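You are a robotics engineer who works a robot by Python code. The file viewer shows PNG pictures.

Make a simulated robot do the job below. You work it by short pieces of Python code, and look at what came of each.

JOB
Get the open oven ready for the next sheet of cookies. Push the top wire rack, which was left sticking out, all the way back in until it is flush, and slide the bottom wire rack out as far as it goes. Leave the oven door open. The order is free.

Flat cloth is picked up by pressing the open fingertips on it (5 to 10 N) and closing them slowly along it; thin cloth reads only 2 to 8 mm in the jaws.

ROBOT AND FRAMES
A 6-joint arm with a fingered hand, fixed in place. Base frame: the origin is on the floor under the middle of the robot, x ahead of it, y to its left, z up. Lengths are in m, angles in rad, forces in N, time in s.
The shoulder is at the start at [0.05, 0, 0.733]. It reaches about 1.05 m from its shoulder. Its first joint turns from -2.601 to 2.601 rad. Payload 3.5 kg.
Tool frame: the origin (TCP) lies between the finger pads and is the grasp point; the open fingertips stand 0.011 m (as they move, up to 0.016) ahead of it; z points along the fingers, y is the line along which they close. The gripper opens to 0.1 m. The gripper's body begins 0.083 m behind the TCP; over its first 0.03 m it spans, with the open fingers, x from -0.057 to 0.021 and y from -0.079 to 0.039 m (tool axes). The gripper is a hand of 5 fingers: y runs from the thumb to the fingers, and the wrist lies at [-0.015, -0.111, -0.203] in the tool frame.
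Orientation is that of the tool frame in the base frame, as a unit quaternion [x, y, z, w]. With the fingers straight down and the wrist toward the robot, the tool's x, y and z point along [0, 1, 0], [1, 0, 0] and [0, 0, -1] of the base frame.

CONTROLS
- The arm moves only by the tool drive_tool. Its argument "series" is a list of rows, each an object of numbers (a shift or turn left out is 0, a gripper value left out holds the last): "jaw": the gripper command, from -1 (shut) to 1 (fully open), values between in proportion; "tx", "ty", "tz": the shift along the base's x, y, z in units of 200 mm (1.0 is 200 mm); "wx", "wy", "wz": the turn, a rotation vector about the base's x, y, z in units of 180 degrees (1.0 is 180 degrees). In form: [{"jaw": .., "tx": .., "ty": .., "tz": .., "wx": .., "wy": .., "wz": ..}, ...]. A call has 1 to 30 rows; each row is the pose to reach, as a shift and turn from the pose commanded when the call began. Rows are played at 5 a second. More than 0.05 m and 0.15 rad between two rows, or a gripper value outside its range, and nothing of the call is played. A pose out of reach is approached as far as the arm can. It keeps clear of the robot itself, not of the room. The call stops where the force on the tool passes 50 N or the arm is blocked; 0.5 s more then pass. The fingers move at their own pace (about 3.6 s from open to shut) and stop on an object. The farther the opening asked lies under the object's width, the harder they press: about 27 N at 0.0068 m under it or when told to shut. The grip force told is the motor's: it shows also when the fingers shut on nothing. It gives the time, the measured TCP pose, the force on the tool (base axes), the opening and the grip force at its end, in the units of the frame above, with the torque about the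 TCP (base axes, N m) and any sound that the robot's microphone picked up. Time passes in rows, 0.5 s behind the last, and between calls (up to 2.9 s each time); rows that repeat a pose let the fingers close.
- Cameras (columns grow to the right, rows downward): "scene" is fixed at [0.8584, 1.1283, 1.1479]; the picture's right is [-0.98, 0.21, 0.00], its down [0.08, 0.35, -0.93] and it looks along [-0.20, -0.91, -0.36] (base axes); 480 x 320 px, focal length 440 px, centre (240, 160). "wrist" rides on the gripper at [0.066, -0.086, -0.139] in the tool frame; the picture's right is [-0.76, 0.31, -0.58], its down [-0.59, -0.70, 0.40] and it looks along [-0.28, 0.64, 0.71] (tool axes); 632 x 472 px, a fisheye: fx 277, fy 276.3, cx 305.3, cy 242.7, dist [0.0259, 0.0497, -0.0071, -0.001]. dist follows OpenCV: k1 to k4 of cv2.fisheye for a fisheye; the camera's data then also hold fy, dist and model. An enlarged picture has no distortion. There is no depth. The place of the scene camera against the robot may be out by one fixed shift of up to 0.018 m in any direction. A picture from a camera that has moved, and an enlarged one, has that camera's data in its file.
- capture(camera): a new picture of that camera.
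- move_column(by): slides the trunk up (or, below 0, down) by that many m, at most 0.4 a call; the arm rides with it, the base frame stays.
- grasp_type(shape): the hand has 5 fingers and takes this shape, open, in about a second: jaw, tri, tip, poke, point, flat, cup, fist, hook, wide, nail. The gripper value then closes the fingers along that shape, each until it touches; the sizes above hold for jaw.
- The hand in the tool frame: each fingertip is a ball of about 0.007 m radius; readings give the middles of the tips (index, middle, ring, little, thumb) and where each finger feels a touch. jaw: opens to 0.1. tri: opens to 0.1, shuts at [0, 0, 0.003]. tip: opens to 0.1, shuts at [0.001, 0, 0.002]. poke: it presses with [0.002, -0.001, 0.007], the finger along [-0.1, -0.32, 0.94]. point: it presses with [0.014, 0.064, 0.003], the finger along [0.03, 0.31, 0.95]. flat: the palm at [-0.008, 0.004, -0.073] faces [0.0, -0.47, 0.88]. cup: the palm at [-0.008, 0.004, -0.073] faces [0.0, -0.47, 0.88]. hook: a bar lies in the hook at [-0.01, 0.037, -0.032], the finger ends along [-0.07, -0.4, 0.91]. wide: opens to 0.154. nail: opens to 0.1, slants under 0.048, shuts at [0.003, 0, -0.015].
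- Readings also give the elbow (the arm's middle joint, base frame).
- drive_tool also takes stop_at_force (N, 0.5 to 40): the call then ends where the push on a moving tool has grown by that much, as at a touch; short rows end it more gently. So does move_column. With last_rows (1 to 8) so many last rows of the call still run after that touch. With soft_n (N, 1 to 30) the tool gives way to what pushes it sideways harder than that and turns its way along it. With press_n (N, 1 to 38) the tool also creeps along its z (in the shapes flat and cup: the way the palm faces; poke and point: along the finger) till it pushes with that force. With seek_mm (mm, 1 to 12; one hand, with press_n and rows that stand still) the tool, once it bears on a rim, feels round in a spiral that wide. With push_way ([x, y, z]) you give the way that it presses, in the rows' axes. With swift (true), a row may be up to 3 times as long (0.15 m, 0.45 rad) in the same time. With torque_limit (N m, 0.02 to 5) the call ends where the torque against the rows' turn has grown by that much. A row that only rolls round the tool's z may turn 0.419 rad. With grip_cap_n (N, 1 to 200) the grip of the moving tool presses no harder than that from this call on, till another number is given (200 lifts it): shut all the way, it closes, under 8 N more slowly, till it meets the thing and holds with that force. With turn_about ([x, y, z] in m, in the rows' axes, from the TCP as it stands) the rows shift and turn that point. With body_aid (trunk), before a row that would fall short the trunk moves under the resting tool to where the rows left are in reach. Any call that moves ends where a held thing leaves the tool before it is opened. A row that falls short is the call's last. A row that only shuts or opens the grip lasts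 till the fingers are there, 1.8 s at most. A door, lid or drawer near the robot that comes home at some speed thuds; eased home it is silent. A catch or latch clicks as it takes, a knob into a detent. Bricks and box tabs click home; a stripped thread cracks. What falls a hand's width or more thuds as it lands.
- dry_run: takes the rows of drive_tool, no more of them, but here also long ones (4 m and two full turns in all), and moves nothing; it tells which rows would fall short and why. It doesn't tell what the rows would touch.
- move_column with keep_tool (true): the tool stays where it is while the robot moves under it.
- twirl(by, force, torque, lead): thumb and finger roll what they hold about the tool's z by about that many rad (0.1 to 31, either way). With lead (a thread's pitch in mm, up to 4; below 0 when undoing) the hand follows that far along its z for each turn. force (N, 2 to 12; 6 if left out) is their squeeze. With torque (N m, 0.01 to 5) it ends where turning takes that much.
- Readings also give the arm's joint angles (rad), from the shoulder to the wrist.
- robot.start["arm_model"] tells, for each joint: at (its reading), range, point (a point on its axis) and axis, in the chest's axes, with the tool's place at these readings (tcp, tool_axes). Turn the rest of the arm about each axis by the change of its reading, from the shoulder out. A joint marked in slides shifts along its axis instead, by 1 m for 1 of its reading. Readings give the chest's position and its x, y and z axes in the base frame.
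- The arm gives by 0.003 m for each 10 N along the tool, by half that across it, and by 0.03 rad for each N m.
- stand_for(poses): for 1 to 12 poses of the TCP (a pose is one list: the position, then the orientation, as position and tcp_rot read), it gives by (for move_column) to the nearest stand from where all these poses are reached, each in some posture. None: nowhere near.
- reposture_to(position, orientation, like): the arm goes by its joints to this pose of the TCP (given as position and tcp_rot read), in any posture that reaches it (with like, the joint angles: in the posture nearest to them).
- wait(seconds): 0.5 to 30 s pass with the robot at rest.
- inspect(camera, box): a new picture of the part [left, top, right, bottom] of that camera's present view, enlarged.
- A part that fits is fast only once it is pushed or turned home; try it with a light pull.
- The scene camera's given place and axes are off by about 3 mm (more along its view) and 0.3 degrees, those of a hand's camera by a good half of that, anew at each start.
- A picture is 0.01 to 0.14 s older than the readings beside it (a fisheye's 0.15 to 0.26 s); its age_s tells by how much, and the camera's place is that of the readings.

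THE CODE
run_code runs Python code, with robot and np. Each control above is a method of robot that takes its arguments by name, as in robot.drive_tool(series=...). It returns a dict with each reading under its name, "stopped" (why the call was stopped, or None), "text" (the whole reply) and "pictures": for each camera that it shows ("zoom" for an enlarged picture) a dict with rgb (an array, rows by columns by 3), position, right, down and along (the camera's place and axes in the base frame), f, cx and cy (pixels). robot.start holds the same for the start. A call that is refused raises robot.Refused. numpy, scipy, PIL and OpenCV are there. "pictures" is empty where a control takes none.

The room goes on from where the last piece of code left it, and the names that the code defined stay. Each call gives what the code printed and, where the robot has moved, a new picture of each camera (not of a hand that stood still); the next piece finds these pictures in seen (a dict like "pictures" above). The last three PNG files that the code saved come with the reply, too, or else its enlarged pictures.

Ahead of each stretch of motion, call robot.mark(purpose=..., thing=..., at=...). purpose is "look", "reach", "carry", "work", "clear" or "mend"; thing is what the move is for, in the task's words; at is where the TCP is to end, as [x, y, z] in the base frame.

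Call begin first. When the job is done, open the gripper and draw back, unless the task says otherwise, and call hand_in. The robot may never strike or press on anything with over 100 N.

Request:
begin()

```text
The code runs in /workdir/runs/start0.
time_s: 0.0
position: [0.3037, -0.3343, 0.8355]
tcp_rot: [0.707, 0.707, 0.0, -0.001]
force: [0.4, -0.6, 1.0]
ft_torque: [0.02, 0.0, -0.01]
gripper_width: 0.1
grasp_force: 0.1
shape: jaw
fingertips: [[0.007, 0.0546, 0.0001], [-0.011, 0.057, 0.0034], [-0.0282, 0.0568, -0.0002], [-0.0438, 0.0526, -0.0212], [0.0005, -0.0572, 0.003]]
joint angles: [1.182, 2.25, 0.0, 0.007, 0.628, -1.899, -0.866]
elbow: [0.1653, -0.2801, 0.9749]
trunk travel left (down, up): [-0.228, 0.482]
chest position: [-0.0, 0.0, 0.7334]
chest axes: [[1.0, -0.0004, 0.0002], [0.0004, 1.0, 0.0002], [-0.0002, -0.0002, 1.0]]
at 0 s; pictures: scene, wrist
```

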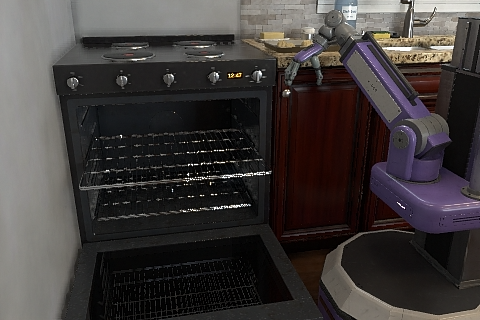

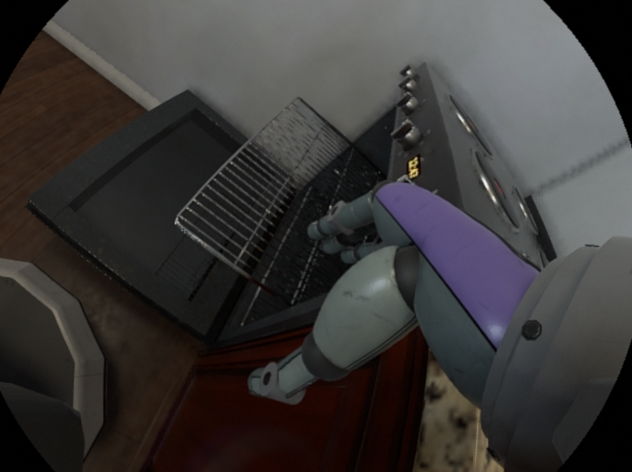

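```python
import json
s=robot.start
for k,v in s.items():
    if k!='pictures': print(k, v)
for c,p in s['pictures'].items():
    print(c,{k:v for k,v in p.items() if k!='rgb'})
z1=robot.inspect(camera='scene',box=[40,90,300,260])
z2=robot.inspect(camera='wrist',box=[150,80,420,350])
for z in (z1,z2):
    for c,p in z['pictures'].items():
        print(c,p['rgb'].shape,{k:v for k,v in p.items() if k!='rgb'})
```

```text
stopped None
text time_s: 0.0
position: [0.3037, -0.3343, 0.8355]
tcp_rot: [0.707, 0.707, 0.0, -0.001]
force: [0.4, -0.6, 1.0]
ft_torque: [0.02, 0.0, -0.01]
gripper_width: 0.1
grasp_force: 0.1
shape: jaw
fingertips: [[0.007, 0.0546, 0.0001], [-0.011, 0.057, 0.0034], [-0.0282, 0.0568, -0.0002], [-0.0438, 0.0526, -0.0212], [0.0005, -0.0572, 0.003]]
joint angles: [1.182, 2.25, 0.0, 0.007, 0.628, -1.899, -0.866]
elbow: [0.1653, -0.2801, 0.9749]
trunk travel left (down, up): [-0.228, 0.482]
chest position: [-0.0, 0.0, 0.7334]
chest axes: [[1.0, -0.0004, 0.0002], [0.0004, 1.0, 0.0002], [-0.0002, -0.0002, 1.0]]
time_s 0.0
position [0.3037, -0.3343, 0.8355]
tcp_rot [0.707, 0.707, 0.0, -0.001]
force [0.4, -0.6, 1.0]
ft_torque [0.02, 0.0, -0.01]
gripper_width 0.1
grasp_force 0.1
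shape jaw
fingertips [[0.007, 0.0546, 0.0001], [-0.011, 0.057, 0.0034], [-0.0282, 0.0568, -0.0002], [-0.0438, 0.0526, -0.0212], [0.0005, -0.0572, 0.003]]
joint angles [1.182, 2.25, 0.0, 0.007, 0.628, -1.899, -0.866]
elbow [0.1653, -0.2801, 0.9749]
trunk travel left (down, up) [-0.228, 0.482]
chest position [-0.0, 0.0, 0.7334]
chest axes [[1.0, -0.0004, 0.0002], [0.0004, 1.0, 0.0002], [-0.0002, -0.0002, 1.0]]
arm_model {'at': [1.18141, 2.24903, 0.0, 0.00698, 0.62867, -1.89979, -0.86516], 'range': [[-2.56563, 2.56563], [0.66323, 2.40855], [0.0, 0.0], [0.0, 0.33161], [-2.86234, 2.86234], [-2.00713, 2.00713], [-3.00197, 3.00197]], 'point': [[0.0501, 0.0001, -0.1297], [0.0501, 0.0001, 0.0003], [0.1566, -0.2592, 0.2262], [0.1645, -0.2786, 0.2431], [0.1645, -0.2786, 0.2431], [0.1941, -0.3506, 0.3058], [0.2332, -0.3506, 0.2539]], 'axis': [[-0.0002, -0.0002, -1.0], [-0.9252, -0.3795, 0.0002], [0.0, 0.0, 0.0], [0.2957, -0.7203, 0.6275], [0.2957, -0.7203, 0.6275], [-0.6084, -0.6484, -0.4577], [0.6015, -0.0005, -0.7989]], 'slides': [False, False, False, True, False, False, False], 'tcp': [0.3052, -0.3357, 0.1028], 'tool_axes': [[0.0004, 1.0, -0.0003], [1.0, -0.0004, -0.0004], [-0.0004, -0.0003, -1.0]]}
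scene {'position': array([0.8584, 1.1283, 1.1479]), 'right': array([-0.9774,  0.2112,  0.    ]), 'down': array([ 0.0763,  0.353 , -0.9325]), 'along': array([-0.1969, -0.9115, -0.3611]), 'f': 439.6, 'cx': 240.0, 'cy': 160.0, 'age_s': 0.113}
wrist {'position': array([ 0.2172, -0.2698,  0.9735]), 'right': array([ 0.3066, -0.7574,  0.5764]), 'down': array([-0.7044, -0.5878, -0.3979]), 'along': array([ 0.6403, -0.2841, -0.7137]), 'f': 277.0, 'cx': 305.3, 'cy': 242.7, 'fy': 276.3, 'dist': array([ 0.0259,  0.0497, -0.0071, -0.001 ]), 'model': 'fisheye', 'age_s': 0.233}
zoom (320, 480, 3) {'position': array([0.8584, 1.1283, 1.1479]), 'right': array([-0.9774,  0.2112,  0.    ]), 'down': array([ 0.0763,  0.353 , -0.9325]), 'along': array([-0.1969, -0.9115, -0.3611]), 'f': 811.6, 'cx': 369.2, 'cy': 132.3, 'age_s': 0.113}
zoom (632, 632, 3) {'position': array([ 0.2172, -0.2698,  0.9735]), 'right': array([ 0.3066, -0.7574,  0.5764]), 'down': array([-0.7044, -0.5878, -0.3979]), 'along': array([ 0.6403, -0.2841, -0.7137]), 'f': 536.0, 'cx': 370.5, 'cy': 390.1, 'age_s': 0.233}
at 0 s; pictures: 002_zoom.png, 003_zoom.png
```

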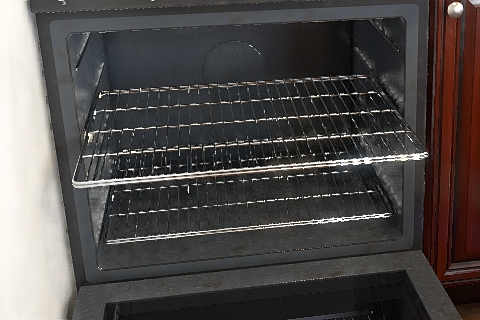

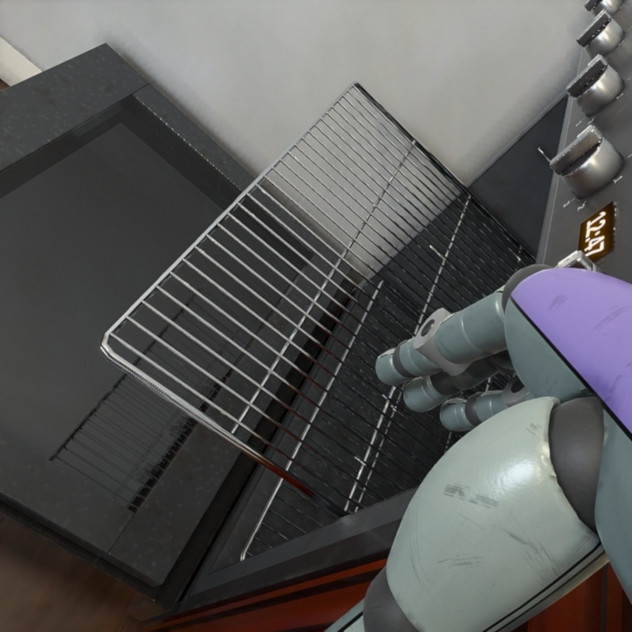

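```python
from PIL import Image, ImageDraw
import cv2
from scipy.spatial.transform import Rotation as Rot
def ray(p,u,v):
    if p.get('model')=='fisheye':
        K=np.array([[p['f'],0,p['cx']],[0,p['fy'],p['cy']],[0,0,1.]])
        xy=cv2.fisheye.undistortPoints(np.array([[[u,v]]],float),K,np.array(p['dist'],float))[0,0]
    else:
        xy=np.array([(u-p['cx'])/p['f'],(v-p['cy'])/p.get('fy',p['f'])])
    d=np.array(p['along'])+xy[0]*np.array(p['right'])+xy[1]*np.array(p['down'])
    return np.array(p['position']),d/np.linalg.norm(d)
def tri(*rs):
    A=np.zeros((3,3));b=np.zeros(3)
    for o,d in rs:
        M=np.eye(3)-np.outer(d,d);A+=M;b+=M@o
    x=np.linalg.solve(A,b)
    return x,[float(np.linalg.norm(np.cross(x-o,d))) for o,d in rs]
def proj(p,X):
    X=np.atleast_2d(X)-np.array(p['position'])
    c=np.stack([X@np.array(p['right']),X@np.array(p['down']),X@np.array(p['along'])],1)
    if p.get('model')=='fisheye':
        r=np.hypot(c[:,0],c[:,1]);th=np.arctan2(r,c[:,2]);k=p['dist']
        td=th*(1+k[0]*th**2+k[1]*th**4+k[2]*th**6+k[3]*th**8)
        return np.stack([p['cx']+p['f']*td*c[:,0]/r,p['cy']+p['fy']*td*c[:,1]/r],1)
    return np.stack([p['cx']+p['f']*c[:,0]/c[:,2],p['cy']+p['f']*c[:,1]/c[:,2]],1)
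def zoom(cam,box): return robot.inspect(camera=cam,box=box)['pictures']['zoom']
def save(p,name,scale=2,gamma=0.7):
    a=(255*(p['rgb']/255.)**gamma).astype(np.uint8)
    im=Image.fromarray(a); im=im.resize((im.width*scale,im.height*scale),Image.LANCZOS); im.save(name)
Z1=z1['pictures']['zoom'];Z2=z2['pictures']['zoom']
A=zoom('scene',[190,160,295,230]);save(A,'a.png')
B=zoom('scene',[60,170,165,240]);save(B,'b.png')
C=zoom('wrist',[165,200,325,360]);save(C,'c.png')
```

```text
at 0 s; pictures: a.png, b.png, c.png
```

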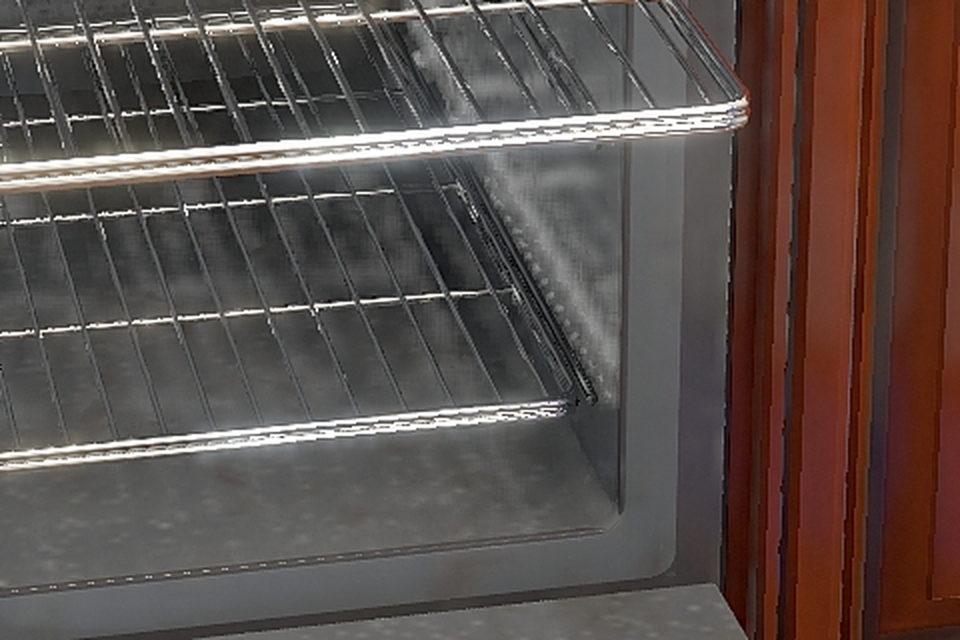

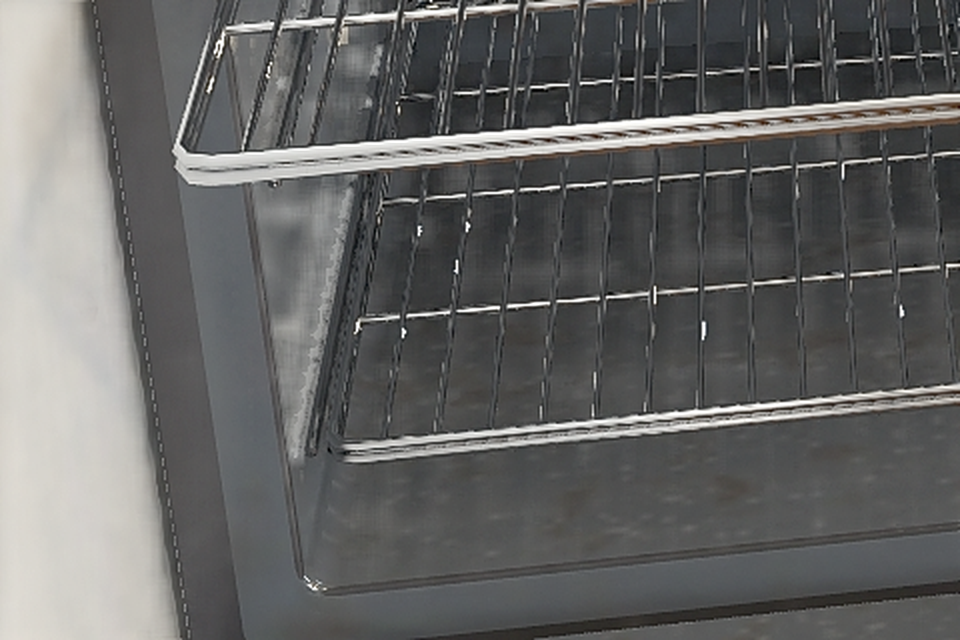

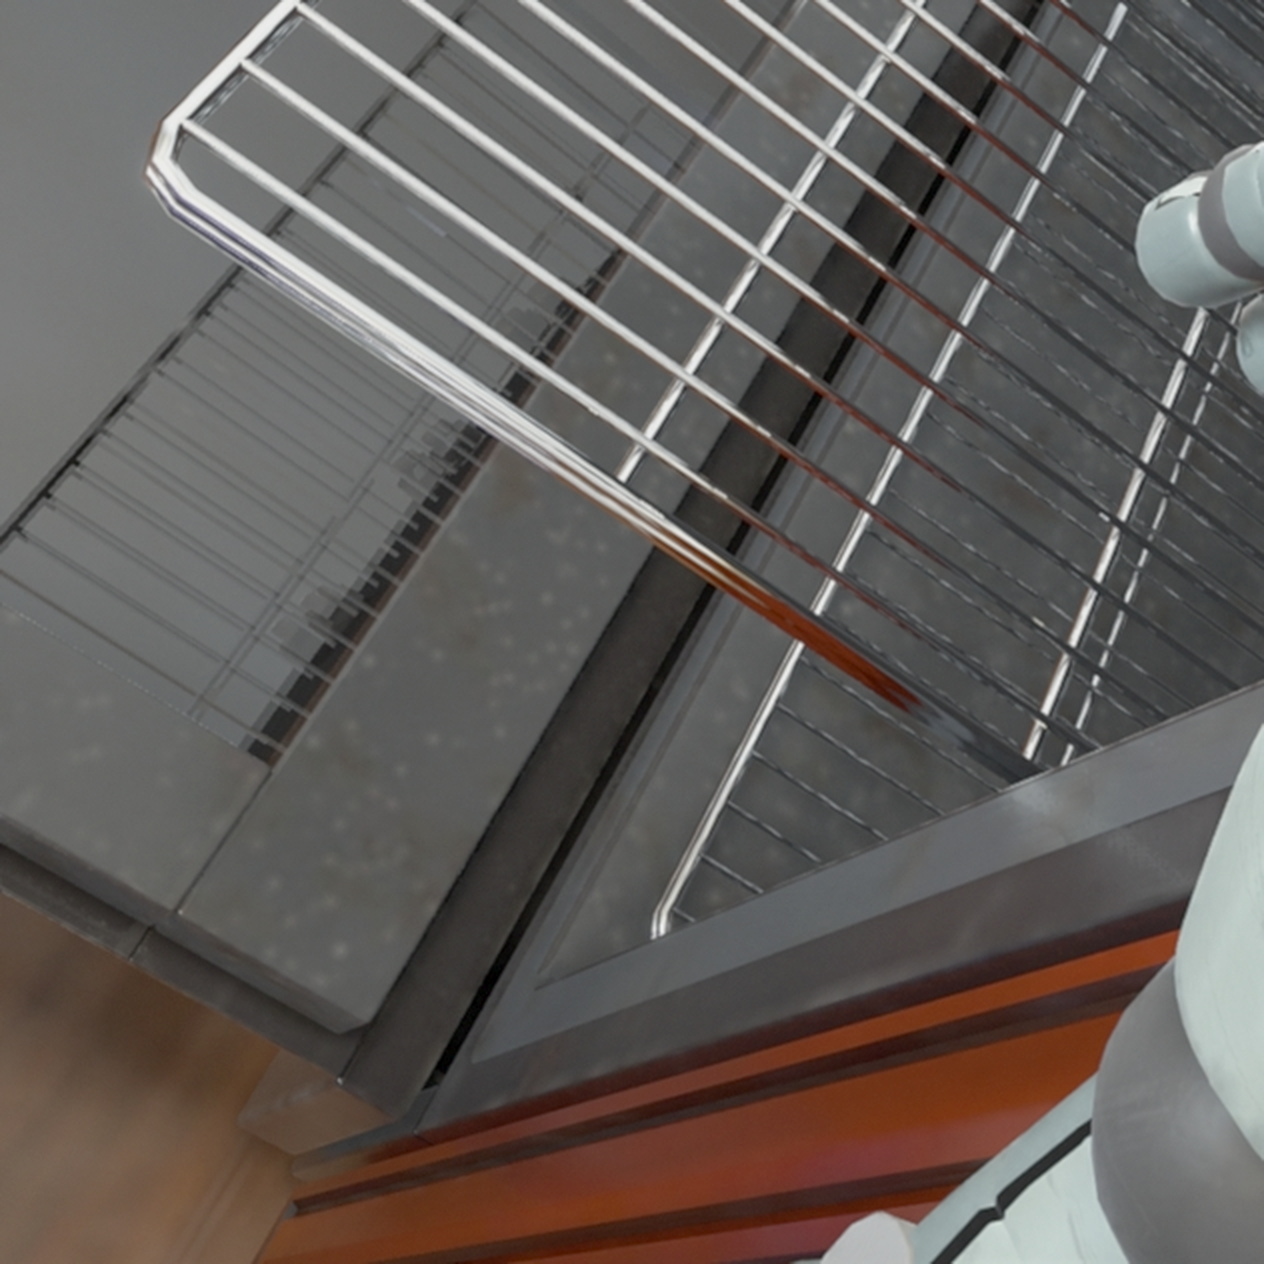

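```python
np.set_printoptions(precision=4,suppress=True)
def r2(p,u,v,s=2): return ray(p,u/s,v/s)
S0=s['pictures']['scene'];W0=s['pictures']['wrist']
print('top near corner',tri(r2(A,744,104),r2(C,160,160)))
print('top far corner',tri(r2(B,180,155),ray(Z2,356,84)))
print('bottom near corner',tri(r2(A,572,402),r2(C,661,918)))
print('opening bottom near',tri(r2(A,620,528),r2(C,538,986)))
print('gasket bottom near',tri(r2(A,672,568),r2(C,472,1060)))
print('door hinge near corner',tri(r2(A,717,585),r2(C,368,1022)))
print('clock',tri(ray(S0,235,75.5),ray(Z2,596,231)))
print('knob2',tri(ray(S0,214,77),ray(Z2,585,160)))
print('knob3',tri(ray(S0,169,79),ray(Z2,595,84)))
D=zoom('wrist',[260,80,400,220]);save(D,'d.png')
E=zoom('scene',[40,20,310,200]);save(E,'e.png',3)
F=zoom('wrist',[10,70,290,350]);save(F,'f.png')
```

```text
top near corner (array([ 0.4546, -0.2108,  0.5638]), [0.004703569318159057, 0.004703569318159176])
top far corner (array([ 1.0832, -0.2118,  0.5609]), [0.007369021729341095, 0.007369021729341124])
bottom near corner (array([ 0.4579, -0.4648,  0.3141]), [0.0031355141272716054, 0.003135514127271632])
opening bottom near (array([ 0.4366, -0.4531,  0.2527]), [0.003952226193275919, 0.003952226193275869])
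gasket bottom near (array([ 0.4108, -0.4509,  0.2296]), [0.005141526844085288, 0.005141526844085376])
door hinge near corner (array([ 0.4015, -0.4083,  0.2433]), [0.005070880214542174, 0.005070880214542219])
clock (array([ 0.5428, -0.4127,  0.8593]), [0.003209352269280613, 0.0032093522692806468])
knob2 (array([ 0.6211, -0.3973,  0.8591]), [0.003878279945801223, 0.0038782799458010964])
knob3 (array([ 0.7777, -0.3974,  0.8592]), [0.0029692576591533403, 0.002969257659153375])
at 0 s; pictures: d.png, e.png, f.png
```

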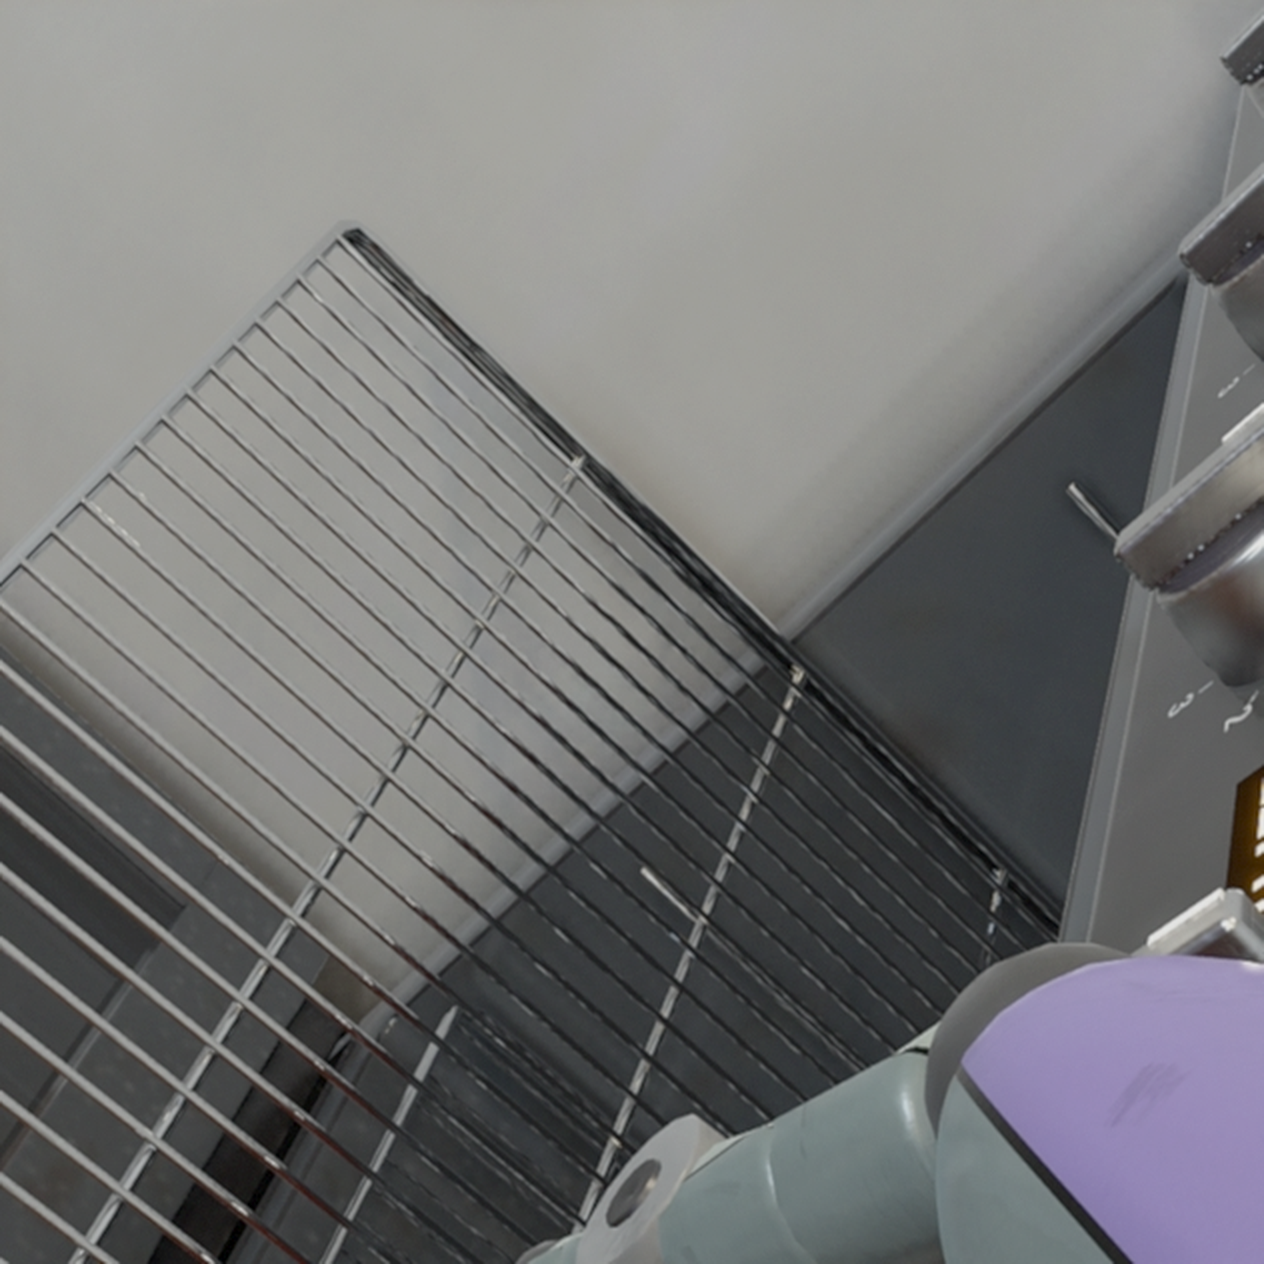

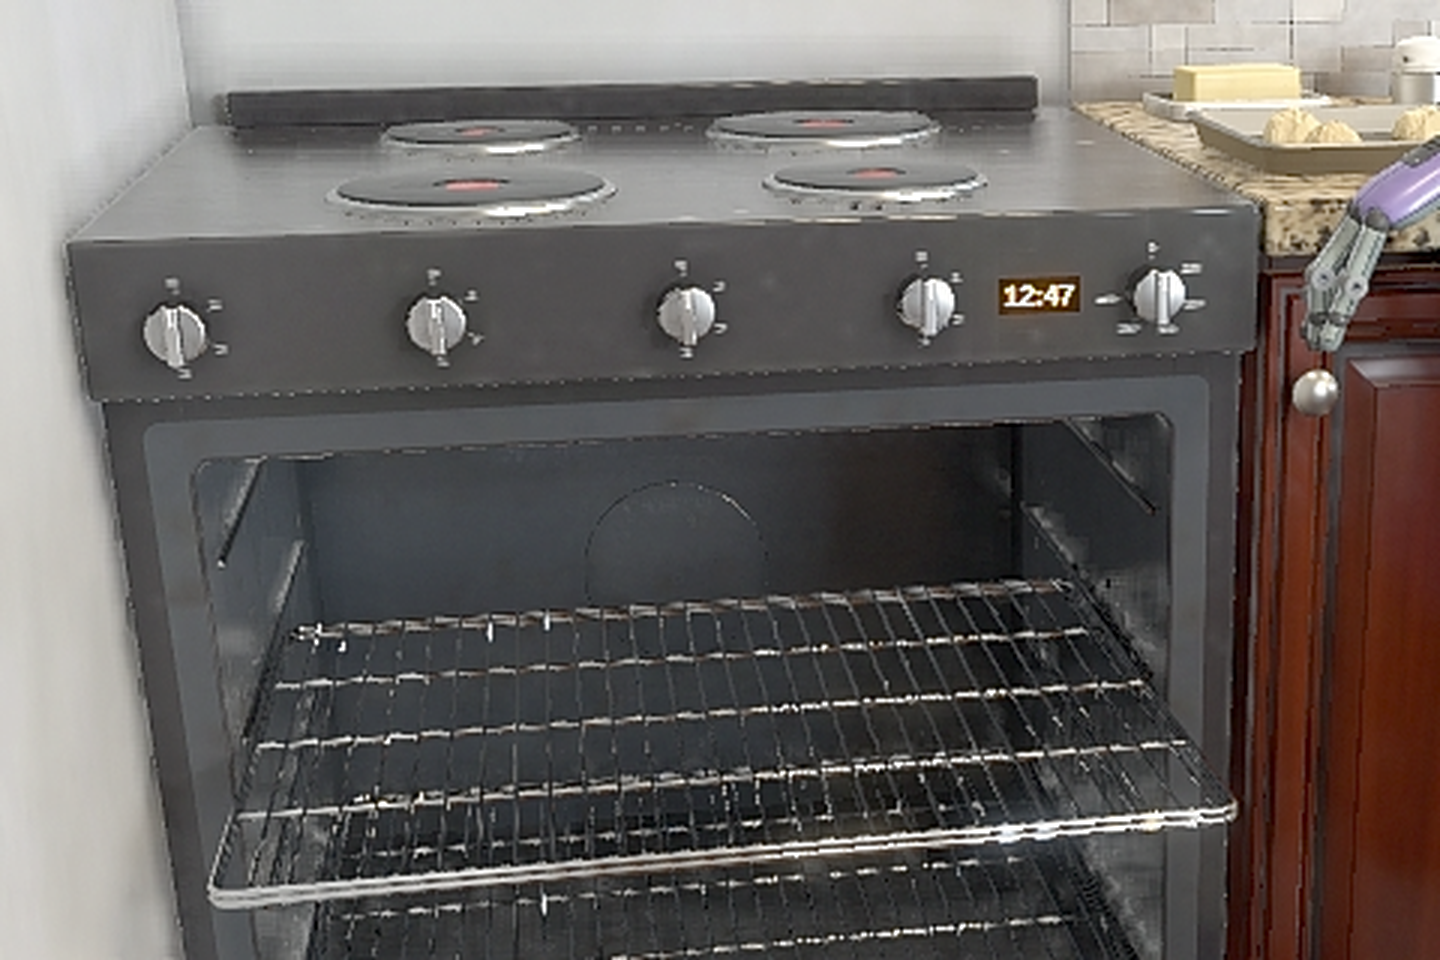

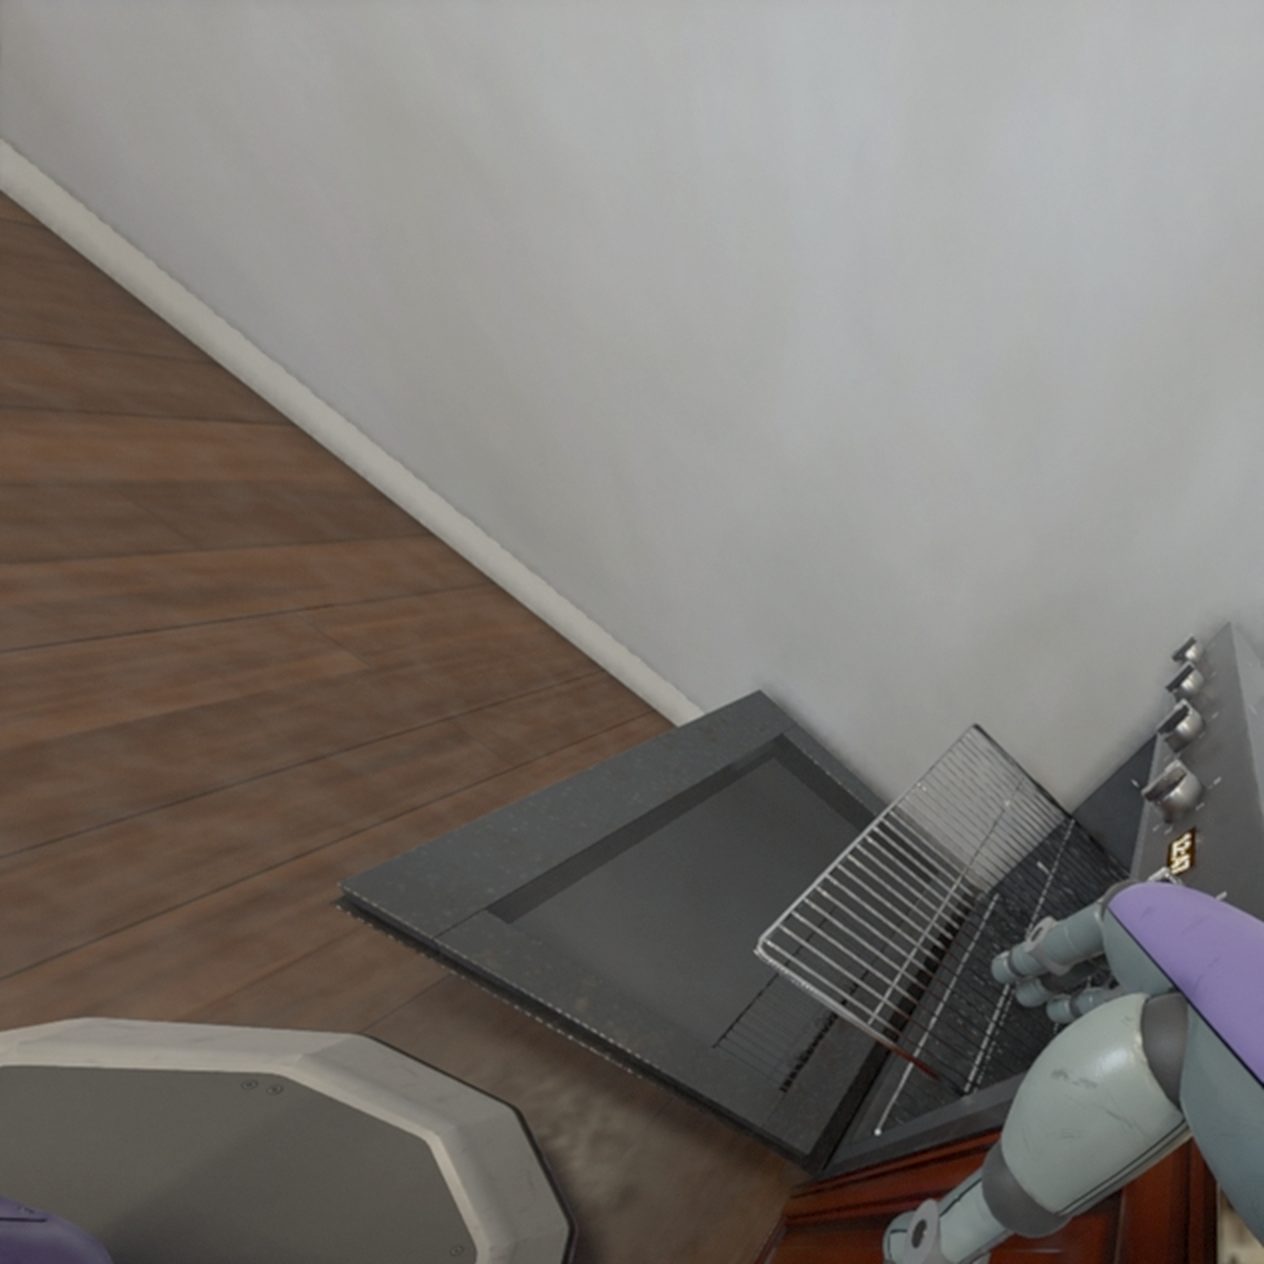

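```python
def tips(r):
    R=Rot.from_quat(r['tcp_rot']); return R.apply(np.array(r['fingertips']))+np.array(r['position'])
def overlay(p,pts,name,scale=2,gamma=0.7,lines=()):
    a=(255*(p['rgb']/255.)**gamma).astype(np.uint8)
    im=Image.fromarray(a); im=im.resize((im.width*scale,im.height*scale),Image.LANCZOS)
    d=ImageDraw.Draw(im)
    for i,(u,v) in enumerate(proj(p,pts)*scale):
        d.ellipse([u-3,v-3,u+3,v+3],outline=(255,0,0)); d.text((u+5,v),str(i),fill=(255,255,0))
    for a_,b_ in lines:
        q=proj(p,np.linspace(a_,b_,30))*scale; d.line([tuple(x) for x in q],fill=(0,255,0))
    im.save(name)
G=zoom('scene',[265,40,345,93]); overlay(G,tips(s),'g.png')
H=zoom('wrist',[220,200,440,420]); overlay(H,tips(s),'h.png')
print(tips(s))
def onz(r,z): o,d=r; return o+d*(z-o[2])/d[2]
def ony(r,y): o,d=r; return o+d*(y-o[1])/d[1]
for uv in [(185,122),(243,62),(297,3)]: print(onz(r2(C,*uv),0.563))
for uv in [(672,910),(702,856),(728,803),(754,752),(778,705),(802,655)]: print(onz(r2(C,*uv),0.314))
for uv in [(388,438),(440,432),(492,428),(544,424),(595,418),(648,413),(700,408),(752,404),(804,398),(856,393),(907,388)]: print(onz(r2(B,*uv),0.314))
print(ony(r2(E,1170,415,3),-0.453),ony(r2(E,192,462,3),-0.453),ony(r2(E,1255,350,3),-0.412))
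```

```text
[[ 0.3583 -0.3273  0.8353]
 [ 0.3607 -0.3453  0.832 ]
 [ 0.3605 -0.3625  0.8356]
 [ 0.3563 -0.3781  0.8566]
 [ 0.2465 -0.3338  0.8326]]
[ 0.4616 -0.2072  0.563 ]
[ 0.4834 -0.2072  0.563 ]
[ 0.5057 -0.2067  0.563 ]
[ 0.4593 -0.4654  0.314 ]
[ 0.4816 -0.4663  0.314 ]
[ 0.5036 -0.466   0.314 ]
[ 0.5258 -0.4661  0.314 ]
[ 0.5472 -0.4662  0.314 ]
[ 0.5704 -0.4657  0.314 ]
[ 1.0635 -0.4762  0.314 ]
[ 1.042 -0.477  0.314]
[ 1.0204 -0.476   0.314 ]
[ 0.9986 -0.4749  0.314 ]
[ 0.9772 -0.4758  0.314 ]
[ 0.9549 -0.4756  0.314 ]
[ 0.9328 -0.4755  0.314 ]
[ 0.9107 -0.4745  0.314 ]
[ 0.8884 -0.4753  0.314 ]
[ 0.8661 -0.4752  0.314 ]
[ 0.844  -0.4752  0.314 ]
[ 0.442  -0.453   0.7673] [ 1.101  -0.453   0.7685] [ 0.3931 -0.412   0.8197]
at 0 s; pictures: g.png, h.png
```

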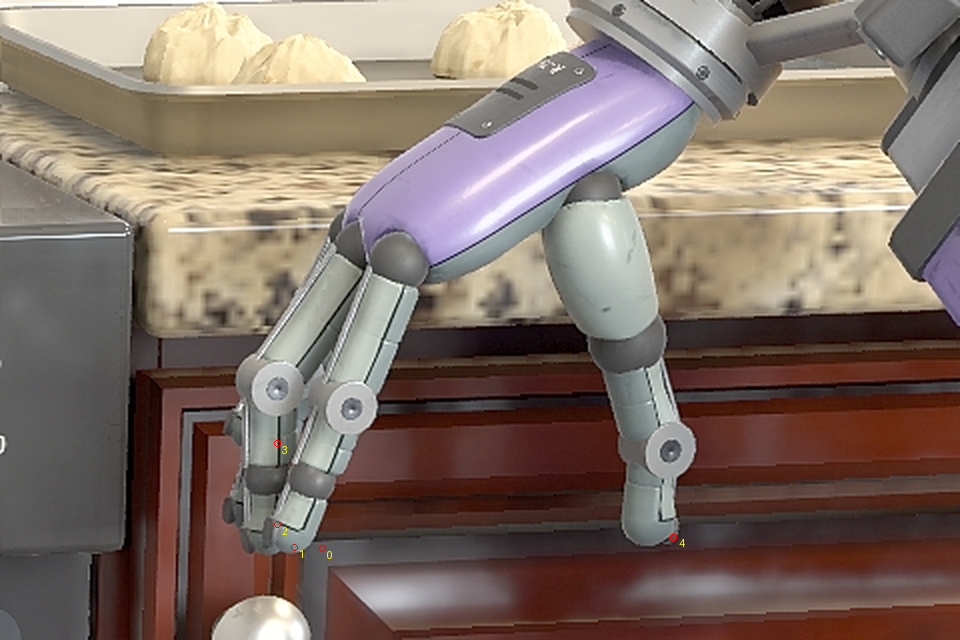

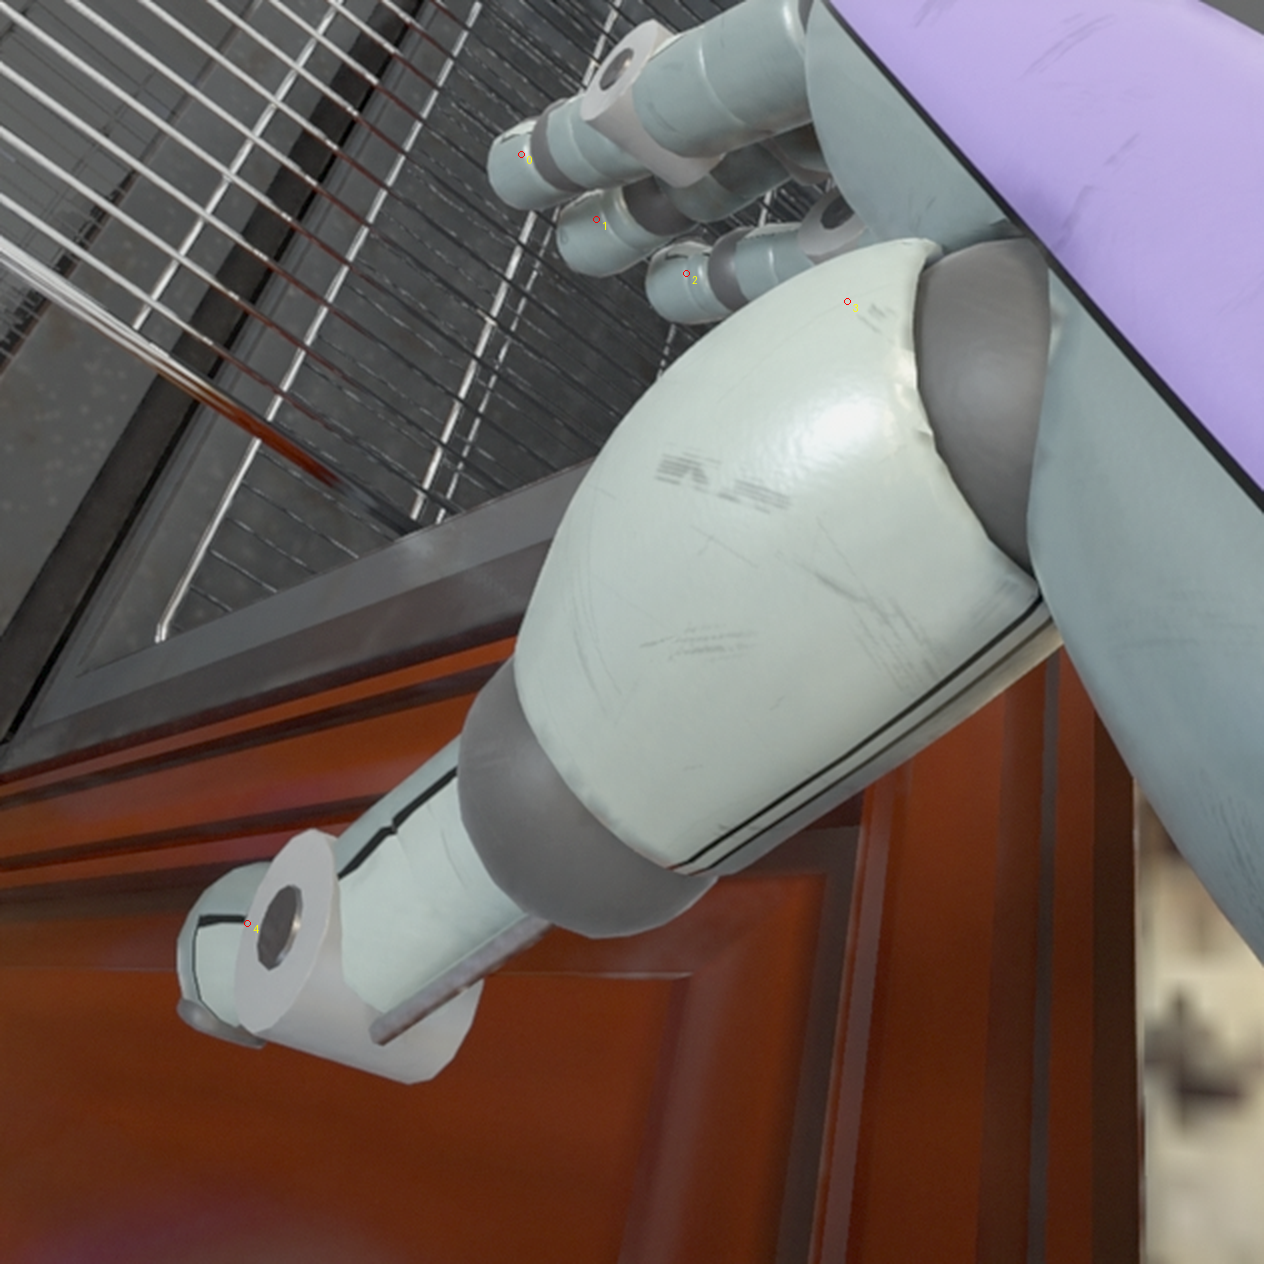

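```python
SH=0.0073*S0['right']+0.0044*S0['down']
def sc(p):
    q=dict(p); q['position']=np.array(p['position'])+SH; return q
print('top near corner',tri(r2(sc(A),744,104),r2(C,160,160)))
print('top far corner',tri(r2(sc(B),180,155),r2(D,348,224)))
print('bottom near corner',tri(r2(sc(A),572,402),r2(C,661,918)))
print('opening bottom near',tri(r2(sc(A),620,528),r2(C,538,986)))
print('door hinge near corner',tri(r2(sc(A),717,585),r2(C,368,1022)))
print('door outer near', onz(r2(F,341,886),0.24), onz(r2(F,762,690),0.24))
am=s['arm_model']
Q0=np.array(am['at']);PT=np.array(am['point']);AX=np.array(am['axis']);RG=np.array(am['range'])
def fk(q,cz=0.7334):
    R=np.eye(3);t=np.zeros(3);pts=[]
    for i in range(7):
        d=q[i]-Q0[i]
        if np.linalg.norm(AX[i])>0.5:
            if am['slides'][i]: t=t+R@(AX[i]*d)
            else:
                Ri=Rot.from_rotvec(AX[i]/np.linalg.norm(AX[i])*d).as_matrix()
                t=t+R@(PT[i]-Ri@PT[i]);R=R@Ri
        pts.append(R@PT[i]+t+[0,0,cz])
    return R@np.array(am['tcp'])+t+[0,0,cz],R@np.array(am['tool_axes']).T,np.array(pts)
from scipy.optimize import least_squares
def ik(p,Rm,q0,cz=0.7334):
    idx=[0,1,3,4,5,6]
    def f(x):
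        q=np.zeros(7);q[idx]=x;a,b,_=fk(q,cz)
        return np.r_[a-p,0.3*Rot.from_matrix(b@Rm.T).as_rotvec()]
    r=least_squares(f,np.array(q0)[idx]);q=np.zeros(7);q[idx]=r.x
    return q,r.cost
def ori(pitch,palm_up=True,yaw=0):
    th=np.radians(pitch)
    z=np.array([0,-np.cos(th),-np.sin(th)]);x=np.array([-1.,0,0]) if palm_up else np.array([1.,0,0])
    return Rot.from_euler('z',yaw,degrees=True)*Rot.from_matrix(np.stack([x,np.cross(z,x),z],1))
from scipy.spatial.transform import Slerp
R0=Rot.from_quat(s['tcp_rot']);P0=np.array(s['position'])
for name,R1 in (('up',ori(10)),('down',ori(40,False))):
    print(name,(R1*R0.inv()).as_rotvec(),(R1*R0.inv()).magnitude())
    q=Q0.copy();sl=Slerp([0,1],Rot.concatenate([R0,R1]));P1=np.array([0.72,-0.15,0.56])
    for t in np.linspace(0,1,11):
        q,c=ik(P0+(P1-P0)*t,sl(t).as_matrix(),q);print(round(t,1),q,fk(q)[2][5])
    for p in ([0.72,-0.47,0.56],[0.72,-0.40,0.45],[0.72,-0.47,0.31],[0.72,-0.3,0.31],[0.72,-0.1,0.31]):
        q,c=ik(np.array(p),R1.as_matrix(),q);print(p,q,fk(q)[2][5])
I=zoom('scene',[240,0,480,320]);save(I,'i.png')
```

```text
top near corner (array([ 0.4514, -0.2089,  0.5616]), [0.00046275470137580087, 0.00046275470137595927])
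top far corner (array([ 1.0779, -0.2085,  0.5608]), [0.0034597661445021502, 0.0034597661445020926])
bottom near corner (array([ 0.4546, -0.4631,  0.3119]), [0.0011097095323656183, 0.0011097095323655578])
opening bottom near (array([ 0.4333, -0.4516,  0.2502]), [0.00026554630549946364, 0.0002655463054993913])
door hinge near corner (array([ 0.3983, -0.4068,  0.2405]), [0.0009029263126918073, 0.0009029263126917696])
door outer near [0.4038 0.1944 0.24  ] [1.1554 0.1929 0.24  ]
up [-1.0797  1.0778  1.2882] 1.9967358022297867
0.0 [ 1.1836  2.2499  0.      0.0055  0.63   -1.9033 -0.8653] [ 0.1928 -0.3496  1.0386]
0.1 [ 0.996   2.2175  0.     -0.      0.4545 -1.8588 -0.9467] [ 0.2584 -0.3213  1.0229]
0.2 [ 0.8133  2.1664  0.      0.0006  0.2822 -1.8103 -1.0155] [ 0.3235 -0.2889  1.0033]
0.3 [ 0.644   2.099   0.      0.008   0.1192 -1.762  -1.0747] [ 0.3872 -0.2529  0.9795]
0.4 [ 0.4931  2.0196  0.      0.0221 -0.0316 -1.7177 -1.1281] [ 0.4486 -0.214   0.9514]
0.5 [ 0.3623  1.9336  0.      0.0426 -0.1702 -1.6798 -1.1797] [ 0.5069 -0.1731  0.9191]
0.6 [ 0.2508  1.8459  0.      0.0686 -0.2983 -1.649  -1.2333] [ 0.5615 -0.1309  0.8826]
0.7 [ 0.1565  1.7598  0.      0.0991 -0.4182 -1.6247 -1.2916] [ 0.6119 -0.0886  0.8423]
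0.8 [ 0.0772  1.6775  0.      0.1329 -0.5322 -1.6051 -1.3566] [ 0.6577 -0.0469  0.7988]
0.9 [ 0.0108  1.6004  0.      0.169  -0.6421 -1.5878 -1.4292] [ 0.6987 -0.0069  0.7527]
1.0 [-0.0445  1.5289  0.      0.2062 -0.7494 -1.5703 -1.5095] [0.735  0.0306 0.7047]
[0.72, -0.47, 0.56] [ 0.3999  1.532   0.      0.2642 -0.7168 -1.2726 -1.8442] [ 0.735  -0.2895  0.7047]
[0.72, -0.4, 0.45] [ 0.3101  1.3801  0.      0.2526 -0.7632 -1.2206 -1.6666] [ 0.735  -0.2195  0.5947]
[0.72, -0.47, 0.31] [ 0.3998  1.212   0.      0.3142 -0.8152 -1.0408 -1.6022] [ 0.735  -0.2894  0.4547]
[0.72, -0.3, 0.31] [ 0.1727  1.1894  0.      0.2692 -0.8133 -1.1798 -1.4218] [ 0.735  -0.1194  0.4547]
[0.72, -0.1, 0.31] [-0.1171  1.1867  0.      0.2639 -0.7632 -1.369  -1.222 ] [0.735  0.0806 0.4547]
down [-0.6836 -0.6815 -1.4615] 1.7514678150083631
0.0 [ 1.1836  2.2499  0.      0.0055  0.63   -1.9033 -0.8653] [ 0.1928 -0.3496  1.0386]
0.1 [ 1.0541  2.2328  0.     -0.0418  0.5144 -1.6845 -0.7228] [ 0.2209 -0.3003  1.003 ]
0.2 [ 0.8867  2.1916  0.     -0.0831  0.3392 -1.4519 -0.5414] [ 0.2542 -0.25    0.9645]
0.3 [ 0.6887  2.1138  0.     -0.1126  0.0894 -1.22   -0.2913] [ 0.293  -0.1998  0.9234]
0.4 [ 0.483   1.9954  0.     -0.124  -0.2476 -1.0306  0.0612] [ 0.3374 -0.1505  0.8802]
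0.5 [ 0.2972  1.8518  0.     -0.113  -0.6454 -0.9494  0.5039] [ 0.3872 -0.1032  0.8354]
0.6 [ 0.1486  1.7105  0.     -0.0794 -0.9998 -1.0029  0.9293] [ 0.4424 -0.0587  0.7894]
0.7 [ 0.0394  1.5911  0.     -0.0272 -1.2374 -1.1447  1.2511] [ 0.5024 -0.0178  0.7428]
0.8 [-0.0363  1.4986  0.      0.0383 -1.376  -1.3196  1.4769] [0.5666 0.0188 0.6962]
0.9 [-0.0862  1.4296  0.      0.1125 -1.4539 -1.4996  1.6413] [0.6344 0.0505 0.6502]
1.0 [-0.1169  1.3788  0.      0.1919 -1.4965 -1.6753  1.77  ] [0.705  0.0769 0.6053]
[0.72, -0.47, 0.56] [ 0.3554  1.3892  0.      0.2304 -1.5826 -1.2119  1.7452] [ 0.705  -0.2431  0.6053]
[0.72, -0.4, 0.45] [ 0.2583  1.2326  0.      0.2382 -1.6071 -1.3098  1.9071] [ 0.7051 -0.1731  0.4953]
[0.72, -0.47, 0.31] [ 0.3553  1.0746  0.      0.3146 -1.6974 -1.234   2.0793] [ 0.7051 -0.2431  0.3553]
[0.72, -0.3, 0.31] [ 0.1111  1.0498  0.      0.28   -1.5804 -1.4484  2.0896] [ 0.7051 -0.0731  0.3553]
[0.72, -0.1, 0.31] [-0.1915  1.0551  0.      0.287  -1.4296 -1.7107  2.1016] [0.7051 0.1269 0.3553]
at 0 s; pictures: i.png
```

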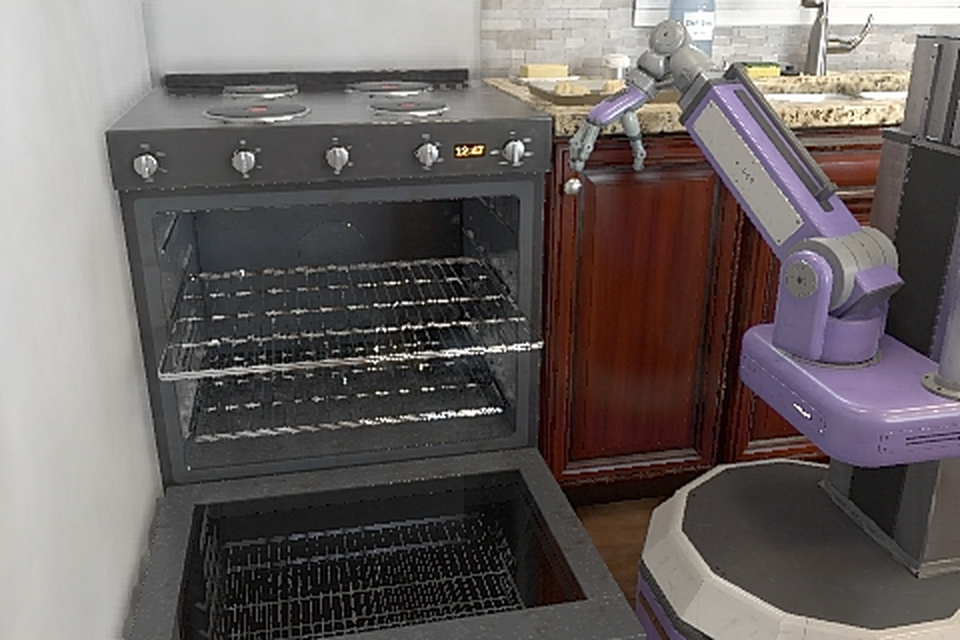

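```python
def ease(n,a=0.25):
    t=np.linspace(0,1,2001);v=np.minimum(1,np.minimum(t,1-t)/a);v=0.5-0.5*np.cos(np.pi*v)
    c=np.cumsum(v);c/=c[-1];return np.interp(np.arange(1,n+1)/n,t,c)
def bez(ctrl,us):
    from scipy.special import comb
    ctrl=np.array(ctrl,float);n=len(ctrl)-1;t=np.linspace(0,1,501)
    P=sum(comb(n,i)*((1-t)**(n-i)*t**i)[:,None]*ctrl[i] for i in range(n+1))
    L=np.r_[0,np.cumsum(np.linalg.norm(np.diff(P,axis=0),axis=1))];L/=L[-1]
    return np.stack([np.interp(us,L,P[:,k]) for k in range(3)],1)
def rows(P0,R0,Ps,Rs=None,jaw=None):
    out=[]
    for i,p in enumerate(Ps):
        d=(np.array(p)-P0)/0.2
        w=(Rs[i]*R0.inv()).as_rotvec()/np.pi if Rs is not None else np.zeros(3)
        r=dict(tx=float(d[0]),ty=float(d[1]),tz=float(d[2]),wx=float(w[0]),wy=float(w[1]),wz=float(w[2]))
        if jaw is not None: r['jaw']=float(jaw[i] if np.ndim(jaw) else jaw)
        out.append(r)
    return out
R1=ori(10);P1=np.array([0.715,-0.165,0.558])
us=ease(20)
Ps=bez([P0,[0.45,-0.25,0.79],[0.70,-0.12,0.62],P1],us)
Rs=Slerp([0,1],Rot.concatenate([R0,R1]))(us)
q=Q0.copy()
for p,r in zip(Ps,Rs):
    q,c=ik(p,r.as_matrix(),q);print(p,q,(r.apply(s['fingertips'])+p)[:,1].min().round(3))
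print(np.linalg.norm(np.diff(Ps,axis=0),axis=1).max(),np.diff(us).max()*2.0)
ser=rows(P0,R0,Ps,Rs,-1)
print(robot.dry_run(series=ser)['text'])
print(robot.stand_for(poses=[list(p)+list(R1.as_quat()) for p in ([0.715,-0.47,0.558],[0.715,-0.475,0.308],[0.715,-0.05,0.308])])['text'])
```

```text
[ 0.3047 -0.3337  0.8352] [ 1.1791  2.25    0.      0.0054  0.6262 -1.9028 -0.8665] -0.377
[ 0.3111 -0.3301  0.8331] [ 1.1503  2.2504  0.      0.0048  0.6012 -1.8991 -0.8749] -0.372
[ 0.3261 -0.3215  0.8279] [ 1.0817  2.2491  0.      0.0039  0.5415 -1.8896 -0.8944] -0.361
[ 0.3497 -0.3082  0.8186] [ 0.9738  2.2404  0.      0.0036  0.4464 -1.8732 -0.9245] -0.342
[ 0.3782 -0.2925  0.8061] [ 0.8442  2.2193  0.      0.0054  0.3305 -1.8511 -0.9601] -0.32
[ 0.4075 -0.2766  0.792 ] [ 0.7168  2.1867  0.      0.0099  0.2145 -1.8273 -0.9957] -0.298
[ 0.4365 -0.2613  0.7769] [ 0.5985  2.1448  0.      0.0173  0.1044 -1.8034 -1.0307] -0.28
[ 0.4652 -0.2464  0.761 ] [ 0.4909  2.0956  0.      0.0274  0.0011 -1.7801 -1.0659] -0.268
[ 0.4938 -0.232   0.7443] [ 0.3944  2.0411  0.      0.0401 -0.0952 -1.758  -1.1021] -0.255
[ 0.5222 -0.2181  0.7268] [ 0.3089  1.9831  0.      0.0553 -0.1852 -1.7373 -1.14  ] -0.243
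[ 0.5504 -0.2049  0.7085] [ 0.2338  1.9231  0.      0.0725 -0.2696 -1.7178 -1.1802] -0.23
[ 0.5783 -0.1924  0.6893] [ 0.1682  1.8623  0.      0.0916 -0.3496 -1.6993 -1.2231] -0.218
[ 0.606  -0.1808  0.6693] [ 0.1115  1.8015  0.      0.112  -0.426  -1.6809 -1.2691] -0.206
[ 0.6333 -0.1705  0.6481] [ 0.0631  1.741   0.      0.1334 -0.4999 -1.6618 -1.3182] -0.194
[ 0.6601 -0.1619  0.6255] [ 0.0231  1.6807  0.      0.1554 -0.572  -1.6405 -1.3707] -0.183
[ 0.6851 -0.1565  0.6016] [-0.0069  1.6221  0.      0.1763 -0.6408 -1.6156 -1.4249] -0.175
[ 0.7035 -0.1565  0.58  ] [-0.0223  1.5731  0.      0.1918 -0.6968 -1.5889 -1.4722] -0.172
[ 0.7125 -0.1608  0.5652] [-0.0248  1.541   0.      0.1991 -0.7326 -1.5663 -1.5053] -0.175
[ 0.7148 -0.1644  0.5589] [-0.0232  1.5276  0.      0.2007 -0.7479 -1.5549 -1.5207] -0.177
[ 0.715 -0.165  0.558] [-0.0228  1.5256  0.      0.2008 -0.7502 -1.5531 -1.5232] -0.178
0.036105836917266154 0.13333333333333353
would fall short: row 4, 5, 6, 7, 8, 9, 10, 11, 12, 13, 14, 15, 16, 17, 18, 19, 20 (row 4: the arm would meet the robot's body; short by 0.03 m and 0.105 rad; another posture of the arm reaches the last pose; with body_aid the robot looks for a place from which the rows are in reach)
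fingertips at the last pose, as now bent (base frame): [[0.71, -0.157, 0.504], [0.727, -0.161, 0.501], [0.744, -0.157, 0.502], [0.759, -0.137, 0.509], [0.716, -0.18, 0.614]]
by: -0.1
at 0 s; pictures: scene, wrist
```

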